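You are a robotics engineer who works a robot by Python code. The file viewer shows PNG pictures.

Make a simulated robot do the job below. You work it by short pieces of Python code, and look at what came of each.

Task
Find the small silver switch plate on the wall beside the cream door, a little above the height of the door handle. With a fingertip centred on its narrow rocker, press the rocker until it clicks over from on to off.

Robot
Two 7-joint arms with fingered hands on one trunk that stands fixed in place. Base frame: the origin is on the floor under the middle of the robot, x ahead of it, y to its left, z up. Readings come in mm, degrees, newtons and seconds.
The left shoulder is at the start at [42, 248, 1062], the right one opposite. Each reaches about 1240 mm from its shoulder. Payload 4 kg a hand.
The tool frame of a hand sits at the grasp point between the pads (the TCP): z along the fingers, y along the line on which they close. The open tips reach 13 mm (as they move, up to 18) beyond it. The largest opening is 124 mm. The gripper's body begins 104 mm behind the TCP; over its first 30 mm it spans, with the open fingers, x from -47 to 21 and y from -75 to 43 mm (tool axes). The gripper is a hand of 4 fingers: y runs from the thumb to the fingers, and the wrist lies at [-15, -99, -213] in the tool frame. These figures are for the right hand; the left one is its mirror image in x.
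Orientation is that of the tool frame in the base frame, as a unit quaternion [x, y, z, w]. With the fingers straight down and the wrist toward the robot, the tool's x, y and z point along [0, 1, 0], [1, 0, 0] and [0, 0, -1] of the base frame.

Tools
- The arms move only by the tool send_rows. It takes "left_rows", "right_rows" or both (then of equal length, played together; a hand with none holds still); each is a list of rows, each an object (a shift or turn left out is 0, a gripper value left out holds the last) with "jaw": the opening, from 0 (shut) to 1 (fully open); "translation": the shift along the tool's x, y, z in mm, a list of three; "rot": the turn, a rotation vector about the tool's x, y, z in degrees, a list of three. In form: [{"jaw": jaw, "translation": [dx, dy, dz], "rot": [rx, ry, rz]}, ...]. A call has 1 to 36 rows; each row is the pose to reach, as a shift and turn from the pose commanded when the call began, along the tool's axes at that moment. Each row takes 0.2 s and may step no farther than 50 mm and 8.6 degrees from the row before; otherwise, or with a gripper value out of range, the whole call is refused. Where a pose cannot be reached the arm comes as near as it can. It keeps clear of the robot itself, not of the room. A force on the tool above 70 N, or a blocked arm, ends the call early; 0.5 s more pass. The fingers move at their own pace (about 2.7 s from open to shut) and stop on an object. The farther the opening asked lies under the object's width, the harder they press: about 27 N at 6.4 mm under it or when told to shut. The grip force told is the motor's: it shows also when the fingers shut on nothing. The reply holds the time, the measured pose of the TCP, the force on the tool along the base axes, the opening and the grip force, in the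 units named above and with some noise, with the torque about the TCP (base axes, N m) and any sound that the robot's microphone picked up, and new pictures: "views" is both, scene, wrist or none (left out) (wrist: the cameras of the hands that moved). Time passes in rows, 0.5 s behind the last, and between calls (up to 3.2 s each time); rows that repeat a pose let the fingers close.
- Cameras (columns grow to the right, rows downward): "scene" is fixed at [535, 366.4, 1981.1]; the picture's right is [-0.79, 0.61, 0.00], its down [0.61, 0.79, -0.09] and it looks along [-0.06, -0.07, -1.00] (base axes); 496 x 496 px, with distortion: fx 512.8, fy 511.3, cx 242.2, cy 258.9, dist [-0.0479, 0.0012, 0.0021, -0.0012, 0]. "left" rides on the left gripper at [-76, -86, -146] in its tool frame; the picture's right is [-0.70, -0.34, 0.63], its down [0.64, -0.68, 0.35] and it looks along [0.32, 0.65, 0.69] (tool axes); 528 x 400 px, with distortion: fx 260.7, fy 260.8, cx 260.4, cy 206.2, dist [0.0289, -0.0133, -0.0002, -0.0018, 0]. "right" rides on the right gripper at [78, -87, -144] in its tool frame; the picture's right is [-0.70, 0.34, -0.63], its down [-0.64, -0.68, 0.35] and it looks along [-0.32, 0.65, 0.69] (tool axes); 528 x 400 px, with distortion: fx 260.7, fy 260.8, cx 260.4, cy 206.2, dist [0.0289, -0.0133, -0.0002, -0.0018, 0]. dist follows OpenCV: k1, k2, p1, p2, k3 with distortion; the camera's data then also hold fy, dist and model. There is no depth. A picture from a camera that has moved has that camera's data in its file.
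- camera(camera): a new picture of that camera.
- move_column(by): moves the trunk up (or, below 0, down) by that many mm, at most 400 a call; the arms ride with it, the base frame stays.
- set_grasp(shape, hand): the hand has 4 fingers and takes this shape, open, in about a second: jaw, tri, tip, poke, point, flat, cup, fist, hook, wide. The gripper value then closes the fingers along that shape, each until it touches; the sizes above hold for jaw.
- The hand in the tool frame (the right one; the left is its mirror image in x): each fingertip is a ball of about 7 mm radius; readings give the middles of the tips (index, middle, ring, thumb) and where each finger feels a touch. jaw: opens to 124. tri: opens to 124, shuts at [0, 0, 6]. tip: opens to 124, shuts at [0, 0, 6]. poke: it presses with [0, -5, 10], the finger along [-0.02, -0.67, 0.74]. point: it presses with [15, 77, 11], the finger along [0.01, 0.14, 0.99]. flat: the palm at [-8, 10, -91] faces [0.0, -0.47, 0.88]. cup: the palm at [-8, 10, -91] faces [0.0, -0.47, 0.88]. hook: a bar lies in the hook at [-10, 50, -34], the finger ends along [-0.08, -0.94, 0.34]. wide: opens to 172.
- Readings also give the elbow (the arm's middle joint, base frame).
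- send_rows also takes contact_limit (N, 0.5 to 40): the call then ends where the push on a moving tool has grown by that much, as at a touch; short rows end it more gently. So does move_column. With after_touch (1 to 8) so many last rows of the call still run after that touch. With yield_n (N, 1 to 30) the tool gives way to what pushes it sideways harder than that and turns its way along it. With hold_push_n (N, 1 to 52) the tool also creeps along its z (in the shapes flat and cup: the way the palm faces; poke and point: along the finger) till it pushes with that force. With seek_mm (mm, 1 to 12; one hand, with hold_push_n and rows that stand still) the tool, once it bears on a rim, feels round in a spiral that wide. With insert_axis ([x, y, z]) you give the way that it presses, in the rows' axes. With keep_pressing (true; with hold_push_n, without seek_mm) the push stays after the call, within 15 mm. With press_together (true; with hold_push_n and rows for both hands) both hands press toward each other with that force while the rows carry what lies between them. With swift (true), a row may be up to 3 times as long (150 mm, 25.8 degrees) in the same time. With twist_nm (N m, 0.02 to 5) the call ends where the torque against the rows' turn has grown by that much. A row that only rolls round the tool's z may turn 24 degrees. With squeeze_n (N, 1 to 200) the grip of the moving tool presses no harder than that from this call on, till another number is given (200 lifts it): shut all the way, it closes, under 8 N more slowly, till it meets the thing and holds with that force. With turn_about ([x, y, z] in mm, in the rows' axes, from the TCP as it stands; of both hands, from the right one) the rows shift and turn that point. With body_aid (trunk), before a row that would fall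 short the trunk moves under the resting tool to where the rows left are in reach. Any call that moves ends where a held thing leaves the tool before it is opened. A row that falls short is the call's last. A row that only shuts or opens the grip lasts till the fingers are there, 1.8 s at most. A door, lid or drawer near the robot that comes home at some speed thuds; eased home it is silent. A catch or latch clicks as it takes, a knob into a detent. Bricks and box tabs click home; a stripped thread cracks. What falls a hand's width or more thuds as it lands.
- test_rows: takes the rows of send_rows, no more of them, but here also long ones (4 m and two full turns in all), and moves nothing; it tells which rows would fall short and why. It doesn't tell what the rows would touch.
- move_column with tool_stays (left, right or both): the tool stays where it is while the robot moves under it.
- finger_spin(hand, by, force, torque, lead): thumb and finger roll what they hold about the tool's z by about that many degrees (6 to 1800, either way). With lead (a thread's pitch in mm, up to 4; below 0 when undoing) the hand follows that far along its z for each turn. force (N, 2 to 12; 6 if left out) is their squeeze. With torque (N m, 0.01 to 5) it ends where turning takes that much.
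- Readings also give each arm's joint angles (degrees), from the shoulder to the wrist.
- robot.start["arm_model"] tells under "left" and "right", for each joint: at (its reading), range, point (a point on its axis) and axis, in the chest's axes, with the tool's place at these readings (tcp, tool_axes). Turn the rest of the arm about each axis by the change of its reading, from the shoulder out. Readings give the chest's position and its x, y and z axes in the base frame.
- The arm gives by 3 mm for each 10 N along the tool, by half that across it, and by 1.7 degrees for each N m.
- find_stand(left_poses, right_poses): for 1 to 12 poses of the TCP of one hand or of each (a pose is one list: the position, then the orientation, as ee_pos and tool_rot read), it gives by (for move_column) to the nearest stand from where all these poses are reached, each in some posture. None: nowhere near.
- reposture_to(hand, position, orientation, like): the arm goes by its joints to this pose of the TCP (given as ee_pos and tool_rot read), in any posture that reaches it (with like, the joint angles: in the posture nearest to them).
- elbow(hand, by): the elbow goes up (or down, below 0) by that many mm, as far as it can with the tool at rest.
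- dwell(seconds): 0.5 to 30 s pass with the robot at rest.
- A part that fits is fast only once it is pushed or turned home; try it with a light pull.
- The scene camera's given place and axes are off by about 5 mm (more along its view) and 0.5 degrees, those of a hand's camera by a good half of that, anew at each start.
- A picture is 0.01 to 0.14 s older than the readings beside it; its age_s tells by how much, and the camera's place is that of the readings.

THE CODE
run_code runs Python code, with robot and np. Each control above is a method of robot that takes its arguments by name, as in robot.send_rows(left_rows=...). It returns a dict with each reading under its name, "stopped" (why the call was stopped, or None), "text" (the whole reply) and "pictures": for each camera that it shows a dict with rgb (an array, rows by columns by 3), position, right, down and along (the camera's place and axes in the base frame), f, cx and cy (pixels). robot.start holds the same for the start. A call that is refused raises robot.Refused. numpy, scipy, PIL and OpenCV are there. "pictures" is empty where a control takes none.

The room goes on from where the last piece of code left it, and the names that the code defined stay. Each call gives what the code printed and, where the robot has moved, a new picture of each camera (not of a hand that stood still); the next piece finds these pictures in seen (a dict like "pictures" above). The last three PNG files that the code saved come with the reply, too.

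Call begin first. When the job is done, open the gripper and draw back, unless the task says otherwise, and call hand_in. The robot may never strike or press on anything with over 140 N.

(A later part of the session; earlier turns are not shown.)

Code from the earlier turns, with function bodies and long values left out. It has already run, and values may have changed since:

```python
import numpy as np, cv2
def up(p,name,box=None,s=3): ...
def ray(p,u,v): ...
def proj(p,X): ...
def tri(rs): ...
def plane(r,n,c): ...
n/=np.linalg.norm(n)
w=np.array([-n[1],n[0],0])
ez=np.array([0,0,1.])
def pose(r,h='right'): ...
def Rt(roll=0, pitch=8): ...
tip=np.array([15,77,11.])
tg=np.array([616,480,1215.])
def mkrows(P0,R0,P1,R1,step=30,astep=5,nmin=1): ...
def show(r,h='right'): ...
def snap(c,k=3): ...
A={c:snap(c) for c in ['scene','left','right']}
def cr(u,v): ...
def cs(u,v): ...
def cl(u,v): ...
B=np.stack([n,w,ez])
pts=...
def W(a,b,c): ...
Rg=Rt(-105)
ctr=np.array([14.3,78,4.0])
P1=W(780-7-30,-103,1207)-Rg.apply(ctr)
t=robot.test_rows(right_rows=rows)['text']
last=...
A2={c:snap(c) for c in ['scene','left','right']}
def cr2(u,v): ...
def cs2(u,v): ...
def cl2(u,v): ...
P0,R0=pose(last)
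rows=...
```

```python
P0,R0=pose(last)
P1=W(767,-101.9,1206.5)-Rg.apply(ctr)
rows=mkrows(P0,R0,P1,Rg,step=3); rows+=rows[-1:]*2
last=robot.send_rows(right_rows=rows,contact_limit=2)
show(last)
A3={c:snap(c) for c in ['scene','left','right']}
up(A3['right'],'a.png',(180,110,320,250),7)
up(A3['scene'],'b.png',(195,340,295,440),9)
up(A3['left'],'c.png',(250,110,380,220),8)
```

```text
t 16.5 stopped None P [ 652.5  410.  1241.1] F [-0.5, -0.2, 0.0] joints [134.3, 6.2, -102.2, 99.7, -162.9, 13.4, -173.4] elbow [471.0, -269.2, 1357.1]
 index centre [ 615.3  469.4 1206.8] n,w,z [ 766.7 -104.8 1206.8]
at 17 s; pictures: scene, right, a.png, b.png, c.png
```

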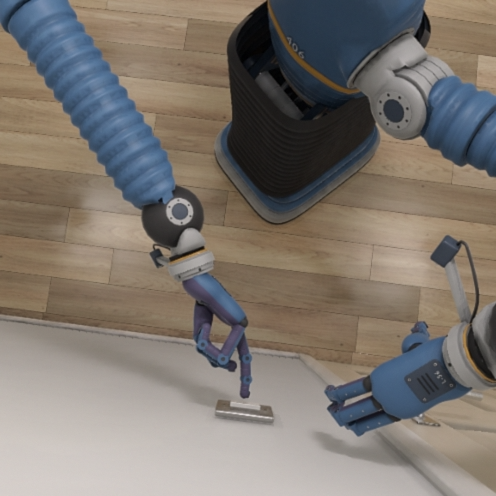

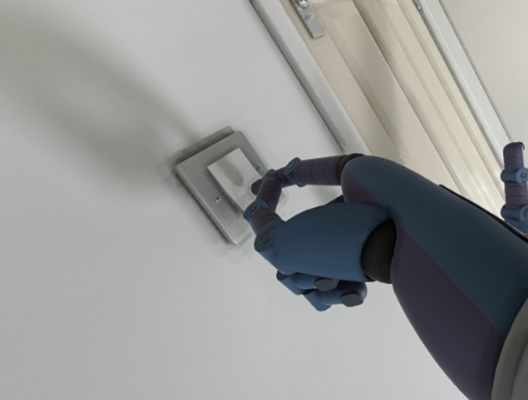

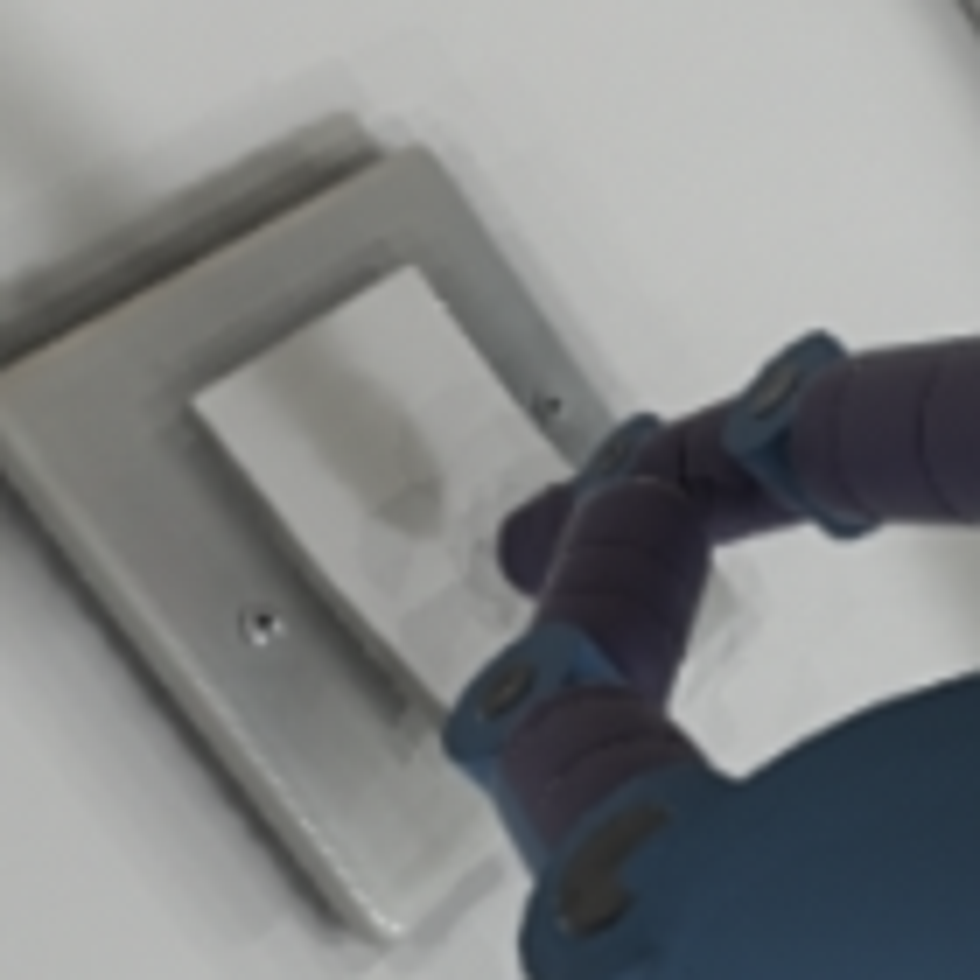

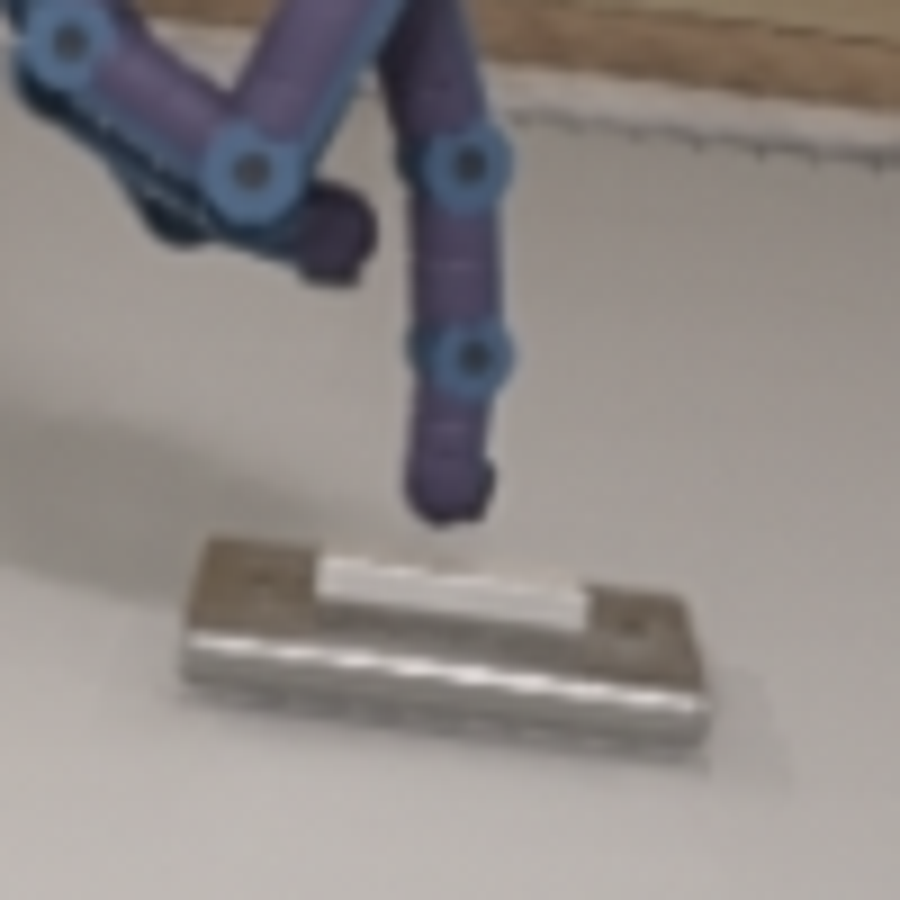

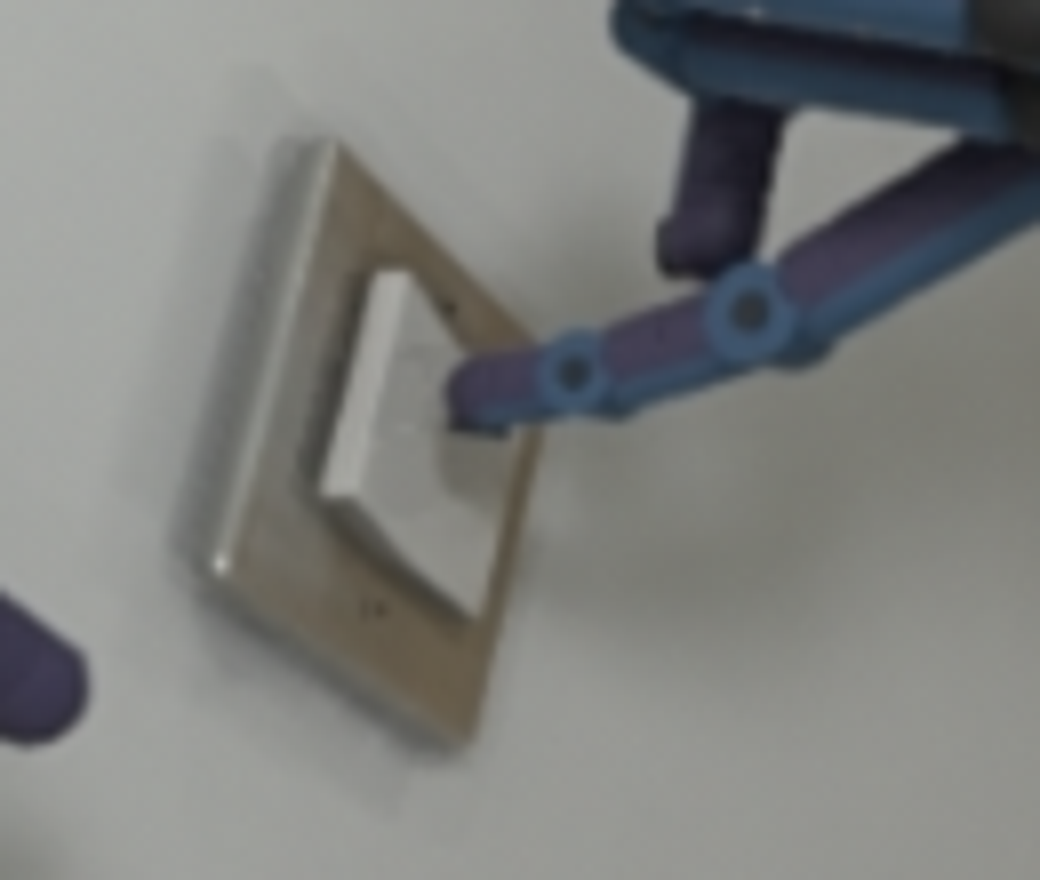

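```python
def shift(dn,dw,dz,N=3,hold=2,**kw):
    global last
    P0,R0=pose(last)
    d=R0.inv().apply(W(dn,dw,dz))
    rows=[dict(translation=[float(x) for x in d*(i+1)/N]) for i in range(N)]
    rows+=rows[-1:]*hold
    last=robot.send_rows(right_rows=rows,**kw); show(last); return last
shift(0,2.7,0,contact_limit=2)
A3={c:snap(c) for c in ['scene','left','right']}
up(A3['right'],'a.png',(180,110,320,250),7)
up(A3['scene'],'b.png',(195,340,295,440),9)
up(A3['left'],'c.png',(250,110,380,220),8)
```

```text
t 17.7 stopped None P [ 651.5  412.3 1241.2] F [0.1, 0.2, -0.4] joints [134.5, 6.0, -102.1, 99.7, -162.8, 13.4, -173.3] elbow [470.4, -268.0, 1358.7]
 index centre [ 614.3  471.7 1206.9] n,w,z [ 767.7 -102.5 1206.9]
at 18 s; pictures: scene, a.png, b.png, c.png
```

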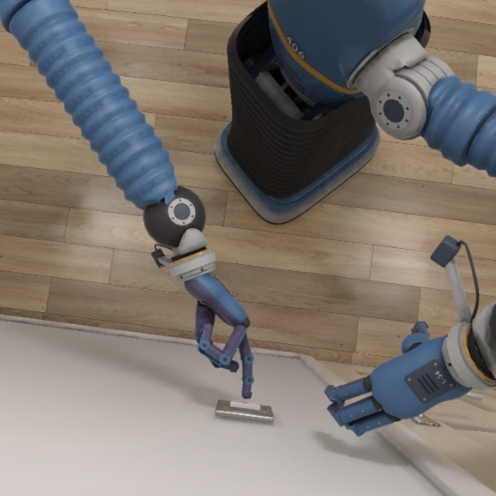

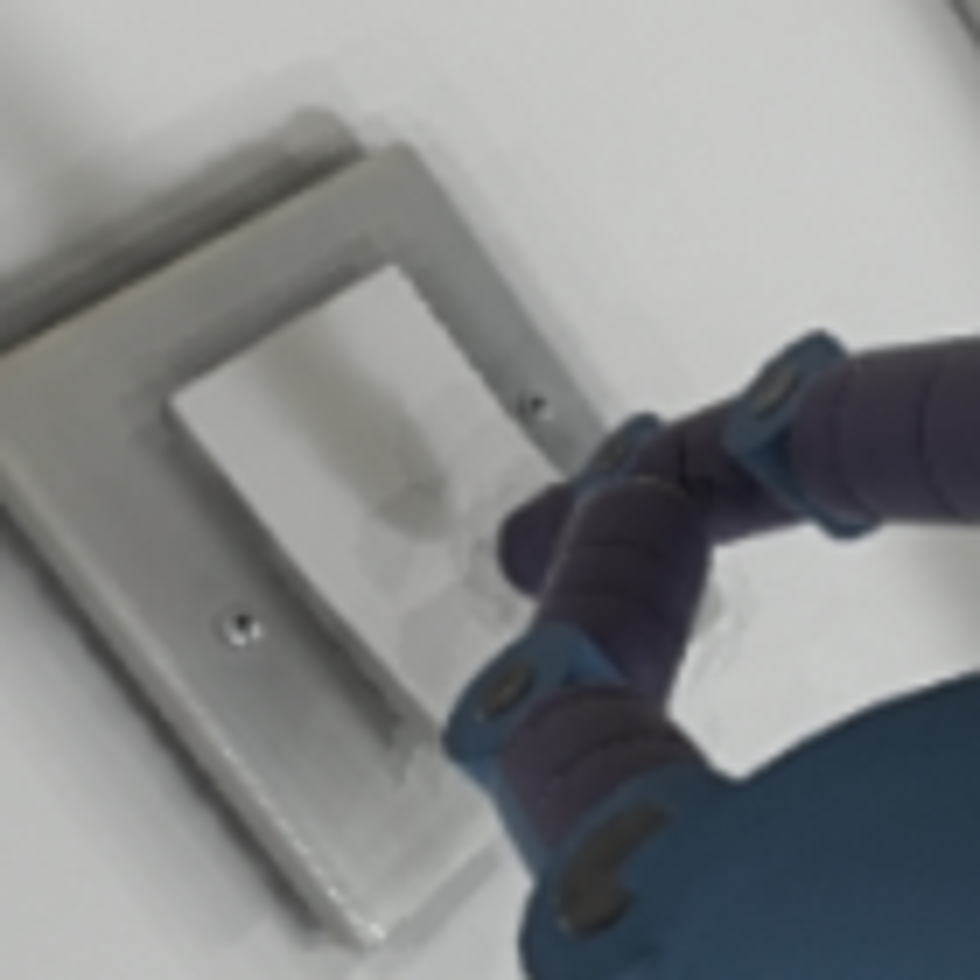

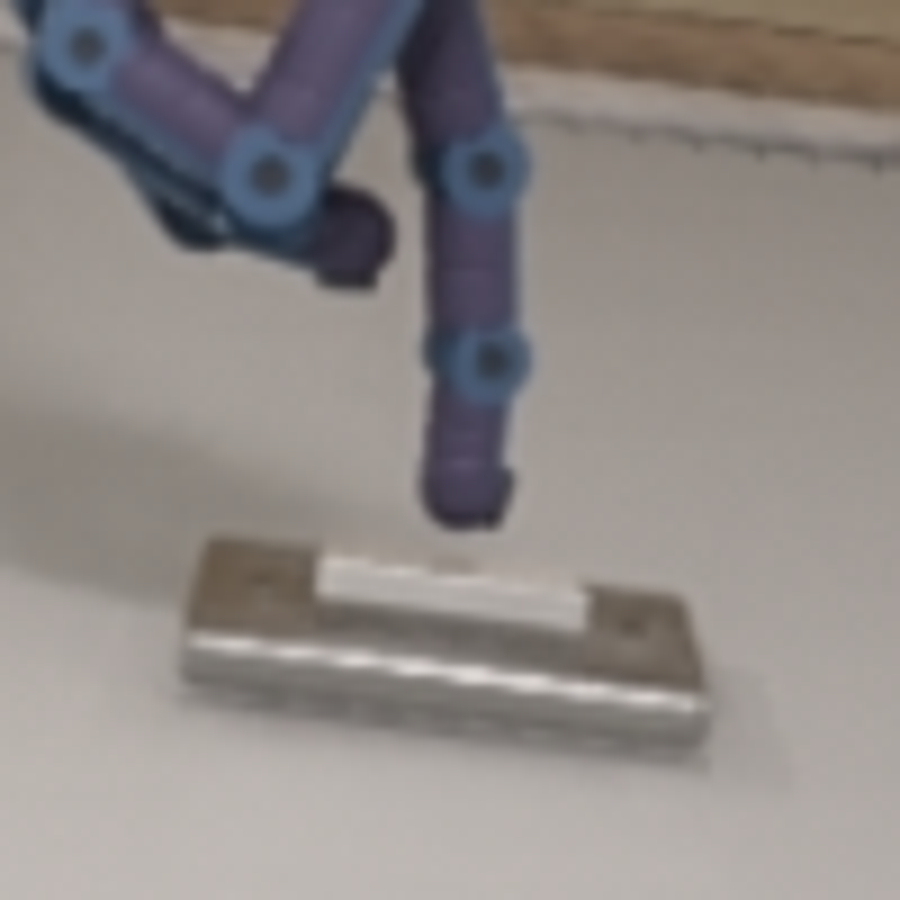

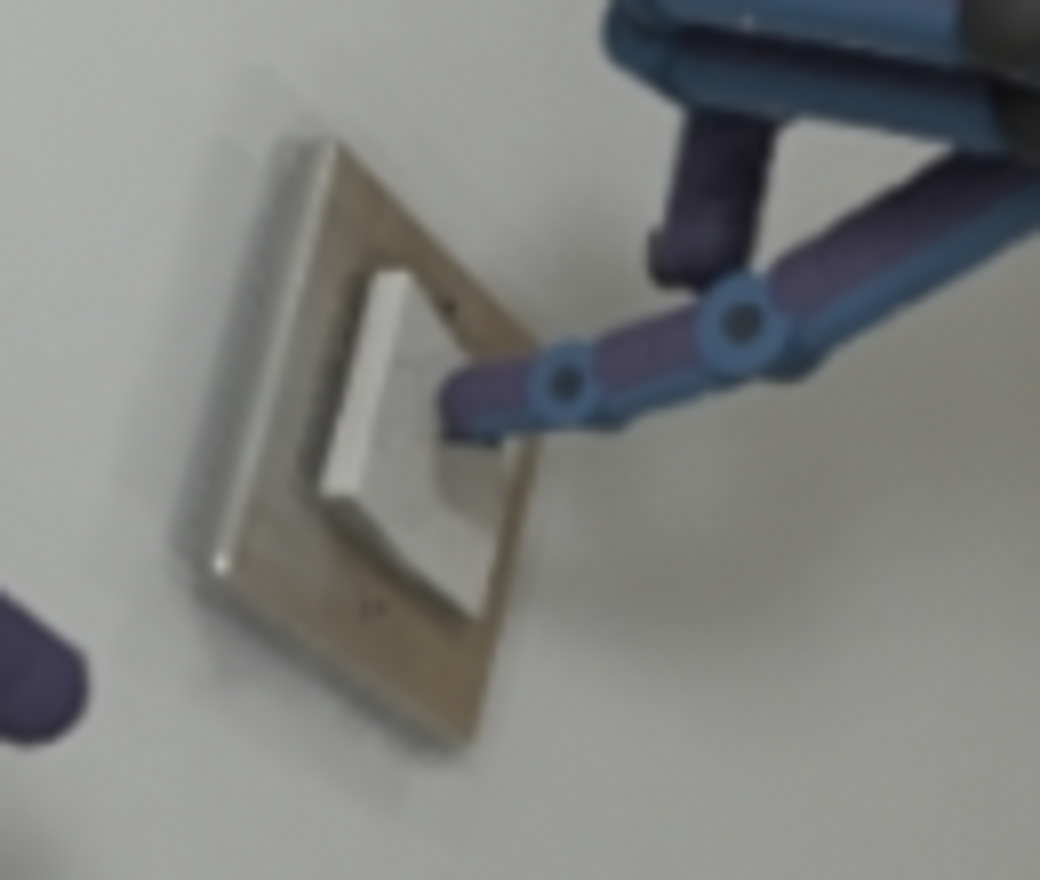

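```python
r=shift(13,0.3,0,N=20,hold=2,contact_limit=6)
print(r['text'])
A4={c:snap(c) for c in ['scene','left','right']}
up(A4['right'],'a.png',(180,110,320,250),7)
up(A4['scene'],'b.png',(195,340,295,440),9)
up(A4['left'],'c.png',(250,110,380,220),8)
```

```text
t 22.6 stopped None P [ 658.5  420.3 1241.6] F [-2.6, -3.7, 0.5] joints [134.4, 5.0, -102.5, 97.7, -162.6, 11.8, -173.4] elbow [468.9, -259.2, 1359.7]
 index centre [ 619.4  478.  1207.2] n,w,z [ 775.8 -101.6 1207.2]
t: 22.6
left_ee_pos: [445.2, 524.1, 1333.4]
left_tool_rot: [0.707, 0.707, -0.002, -0.001]
left_wrist_force: [0.6, 0.3, -1.4]
left_mean force: [0.15, -0.2, 0.08]
left_ft_torque: [0.01, 0.03, -0.01]
left_width: 123.6
left_grip_force: 0.0
left_shape: jaw
left_fingertips: [[-7.5, 69.7, 4.8], [8.7, 68.8, 4.6], [25.8, 70.2, -0.2], [0.9, -69.6, 0.6]]
left_joint angles: [32.2, 115.2, 20.6, 109.0, 114.8, -87.2, 25.8]
left_elbow: [-19.9, 716.9, 1292.5]
right_ee_pos: [658.5, 420.3, 1241.6]
right_tool_rot: [-0.31, 0.629, 0.141, 0.699]
right_wrist_force: [-2.6, -3.7, 0.5]
right_mean force: [-2.23, -4.16, 0.27]
right_ft_torque: [-0.15, 0.07, 0.3]
right_width: 116.2
right_grip_force: 0.1
right_shape: point
right_fingertips: [[15.5, 76.1, 3.7], [-10.2, -12.3, -69.9], [-23.0, -12.6, -76.3], [20.2, 47.9, -30.3]]
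right_touch: [[19.5, 81.1, 10.3], -, -, -]
right_joint angles: [134.4, 5.0, -102.5, 97.7, -162.6, 11.8, -173.4]
right_elbow: [468.9, -259.2, 1359.7]
right joints allow a turn about the tool's z of: [0.0, -40.0]
trunk travel left (down, up): [-225.0, 253.0]
chest position: [5.1, 4.0, 1066.9]
chest axes: [[0.9879, -0.0006, -0.1551], [0.0, 1.0, -0.004], [0.1551, 0.004, 0.9879]]
heard: click
at 23 s; pictures: scene, right, a.png, b.png, c.png
```

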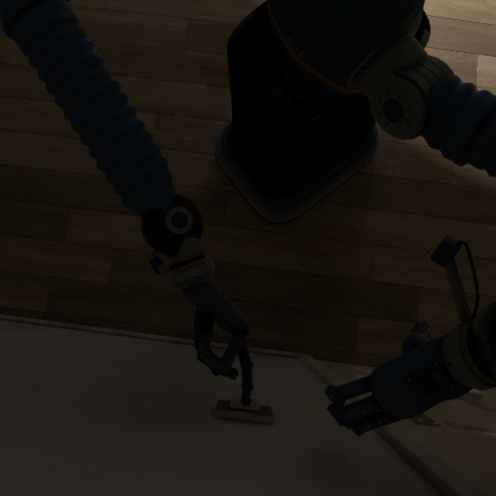

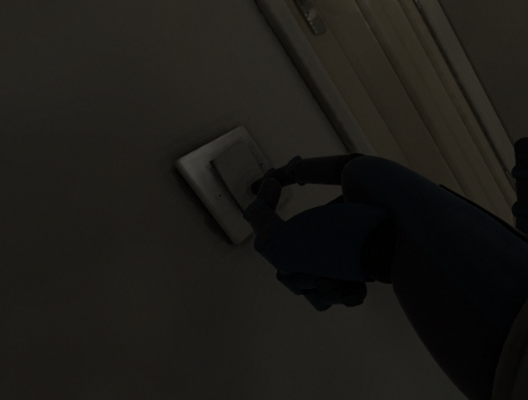

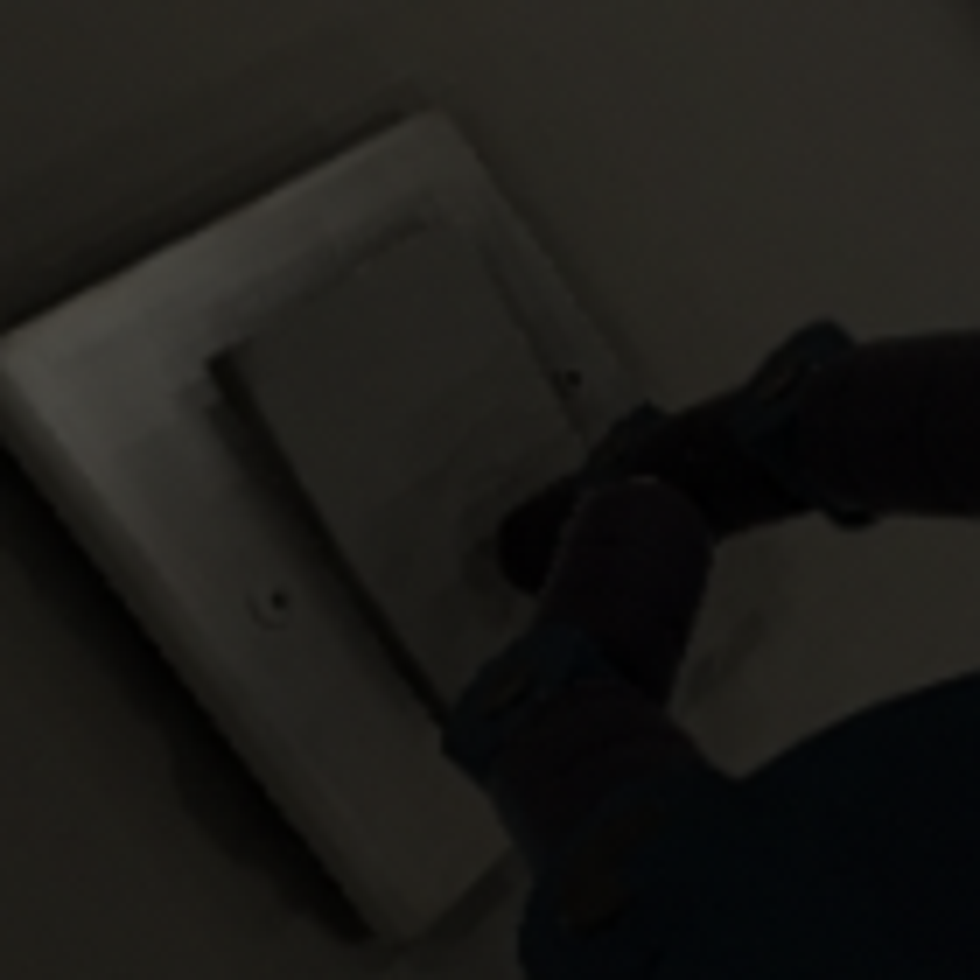

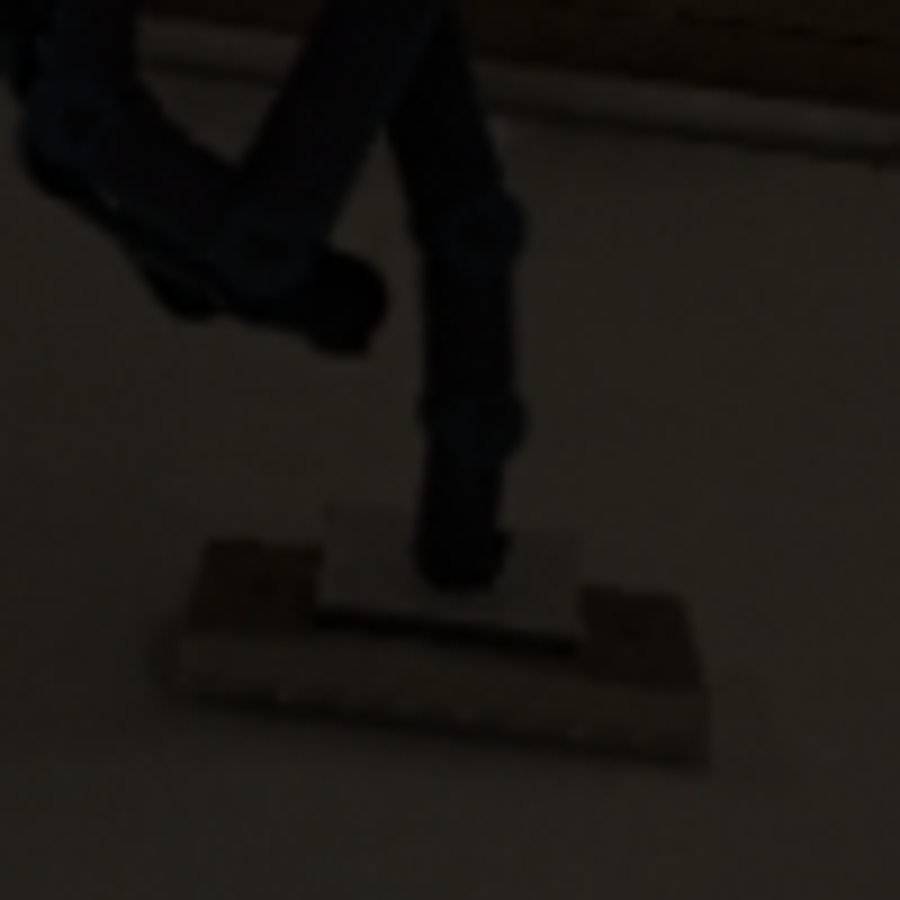

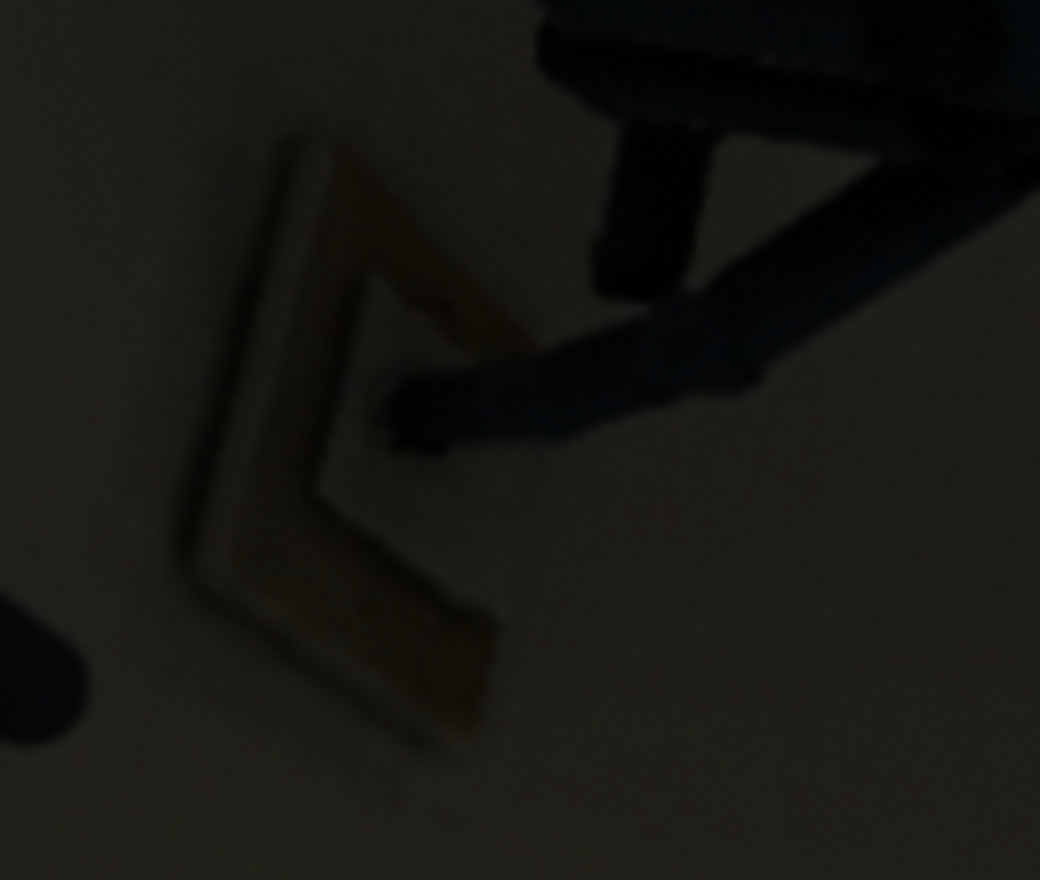

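```python
r=shift(-20,0,0,N=5,hold=0); print([l for l in r['text'].split('\n') if 'heard' in l or 'touch' in l])
P0,R0=pose(last)
rows=mkrows(P0,R0,P0+W(-140,-10,0),R0,step=15)
t=robot.test_rows(right_rows=rows)['text'];print(t)
if 'every row is in reach' in t:
    last=robot.send_rows(right_rows=rows); show(last)
    last=robot.set_grasp(shape='jaw',hand='right')
    last=robot.dwell(seconds=2); print(last['text'])
A5={c:snap(c,4) for c in ['scene','left','right']}
for c in A5: A5[c]['rgb']=np.clip(A5[c]['rgb']*4,0,255)
up(A5['right'],'a.png',None,2)
up(A5['scene'],'b.png',(195,340,295,440),9)
up(A5['left'],'c.png',(250,110,380,220),8)
```

```text
t 24.1 stopped None P [ 645.1  407.2 1241.6] F [-0.1, -0.7, 0.1] joints [134.2, 6.7, -101.6, 100.9, -163.3, 14.4, -173.4] elbow [468.9, -272.4, 1359.3]
 index centre [ 607.3  466.6 1207.9] n,w,z [ 759.2 -101.1 1207.9]
[]
every row is in reach
right fingertips at the last pose, as now bent (base frame): [[516.0, 360.0, 1205.0], [504.0, 250.0, 1249.0], [497.0, 248.0, 1261.0], [506.0, 315.0, 1206.0]]
t 26.6 stopped None P [ 555.7  298.8 1238.7] F [-0.4, 0.6, 0.8] joints [137.2, 18.6, -99.8, 120.2, -163.2, 21.4, -172.8] elbow [438.9, -380.3, 1371.2]
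 index centre [ 517.7  357.9 1204.6] n,w,z [ 619.  -114.3 1204.6]
t: 29.5
left_ee_pos: [445.3, 524.0, 1333.5]
left_tool_rot: [0.707, 0.707, -0.002, -0.001]
left_wrist_force: [0.7, -0.8, -0.8]
left_mean force: [-0.05, 0.04, 0.08]
left_ft_torque: [0.04, 0.02, 0.03]
left_width: 123.6
left_grip_force: 0.1
left_shape: jaw
left_fingertips: [[-7.5, 69.7, 4.8], [8.7, 68.8, 4.6], [25.8, 70.2, -0.2], [0.9, -69.6, 0.6]]
left_joint angles: [32.2, 115.1, 20.5, 109.0, 114.7, -87.2, 25.8]
left_elbow: [-19.5, 711.8, 1287.7]
right_ee_pos: [556.1, 298.9, 1238.6]
right_tool_rot: [-0.308, 0.622, 0.141, 0.706]
right_wrist_force: [-0.2, 0.1, 0.5]
right_mean force: [-0.13, 0.13, -0.13]
right_ft_torque: [-0.02, 0.0, 0.02]
right_width: 117.7
right_grip_force: 0.1
right_shape: jaw
right_fingertips: [[7.8, 68.7, 4.9], [-9.2, 69.4, 5.1], [-25.1, 68.5, -0.1], [0.1, -69.2, 1.3]]
right_joint angles: [137.2, 18.6, -99.8, 120.2, -163.2, 21.4, -172.8]
right_elbow: [439.6, -380.2, 1370.3]
trunk travel left (down, up): [-225.0, 253.0]
chest position: [5.2, 4.0, 1067.1]
chest axes: [[0.9879, -0.0006, -0.155], [0.0, 1.0, -0.0036], [0.155, 0.0036, 0.9879]]
at 30 s; pictures: scene, right, a.png, b.png, c.png
```

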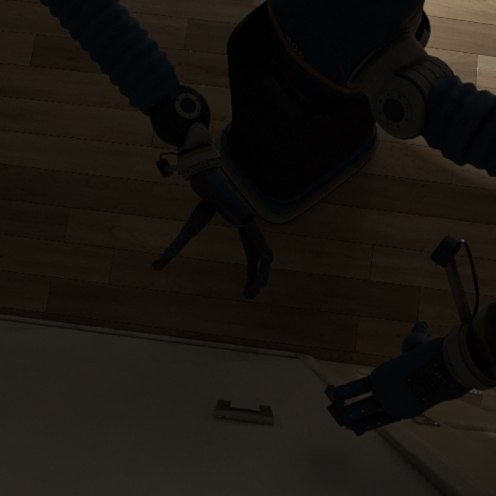

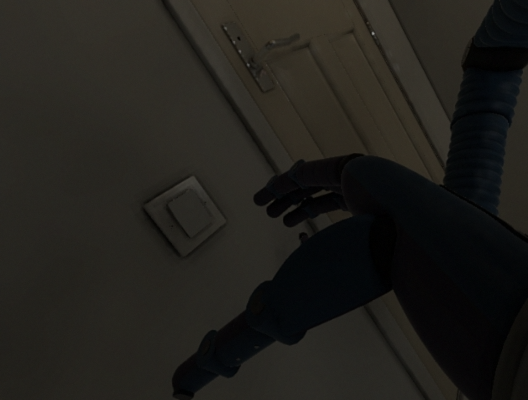

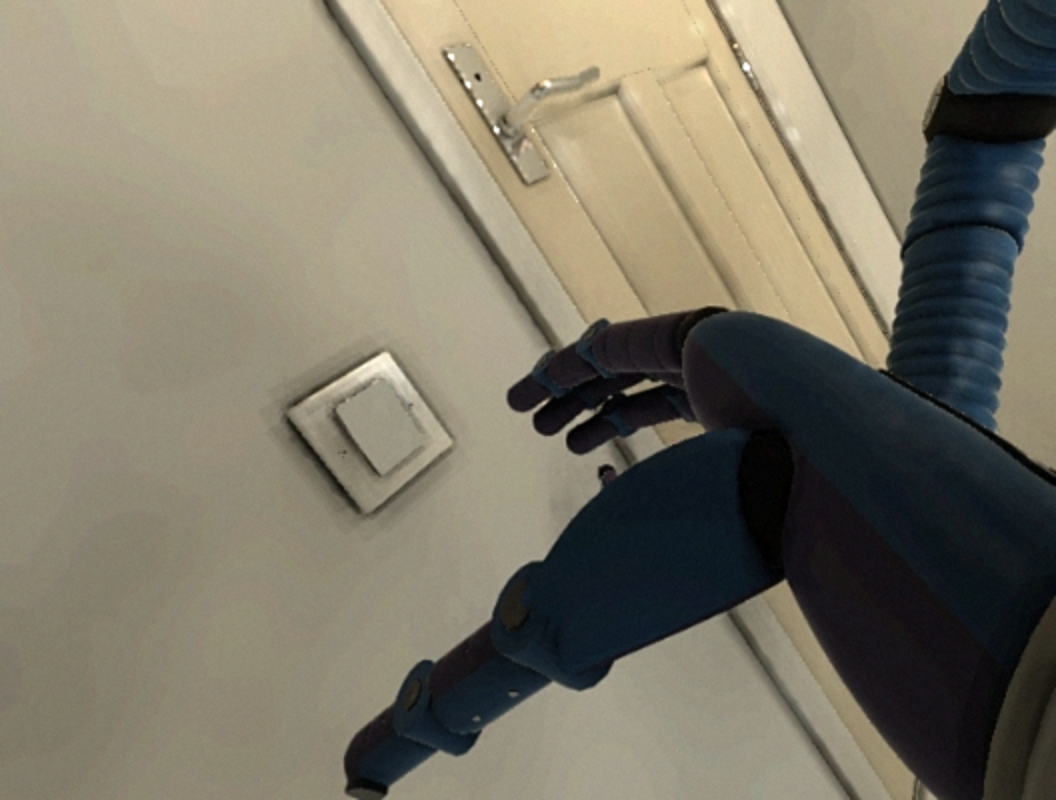

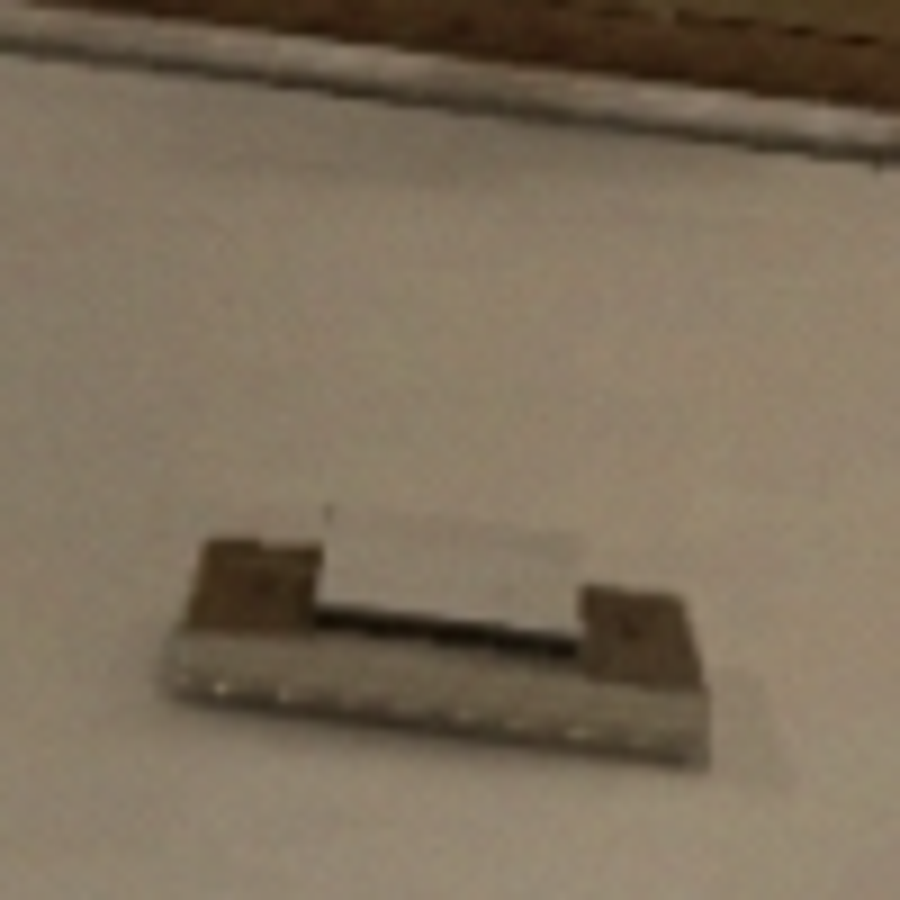

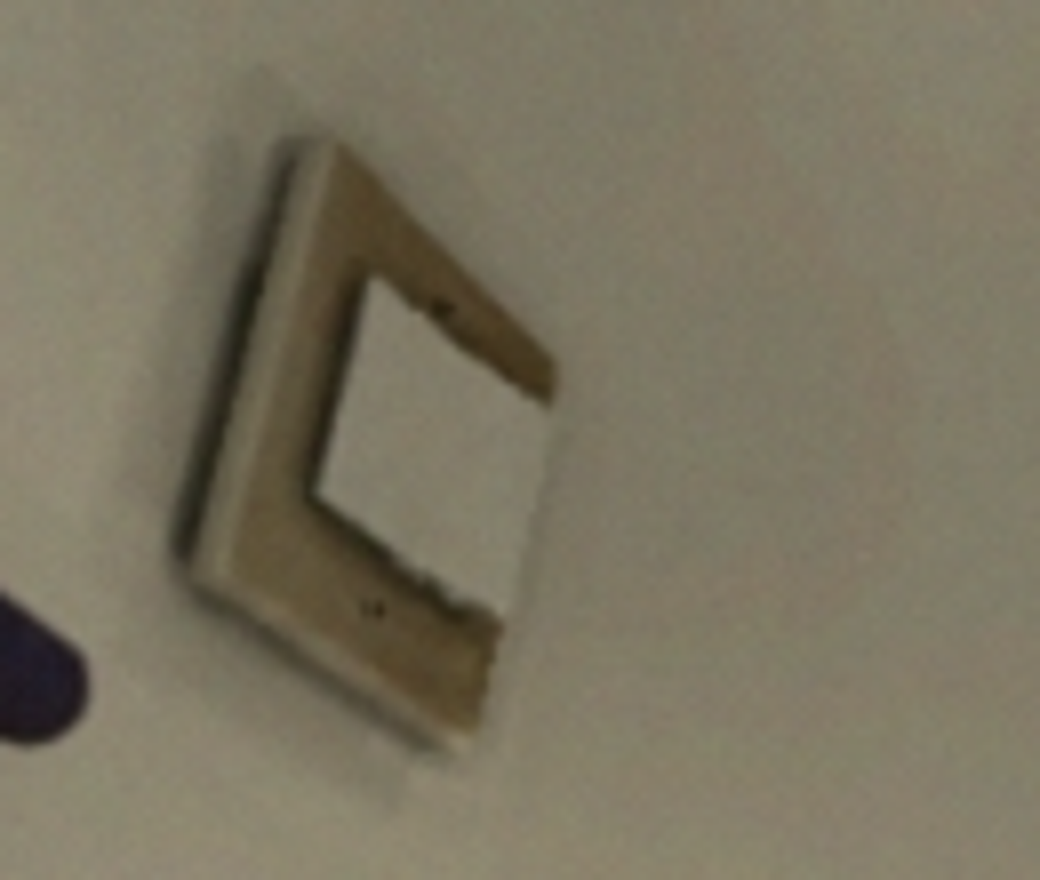

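Request:
hand_in()

```text
Handed in.
```

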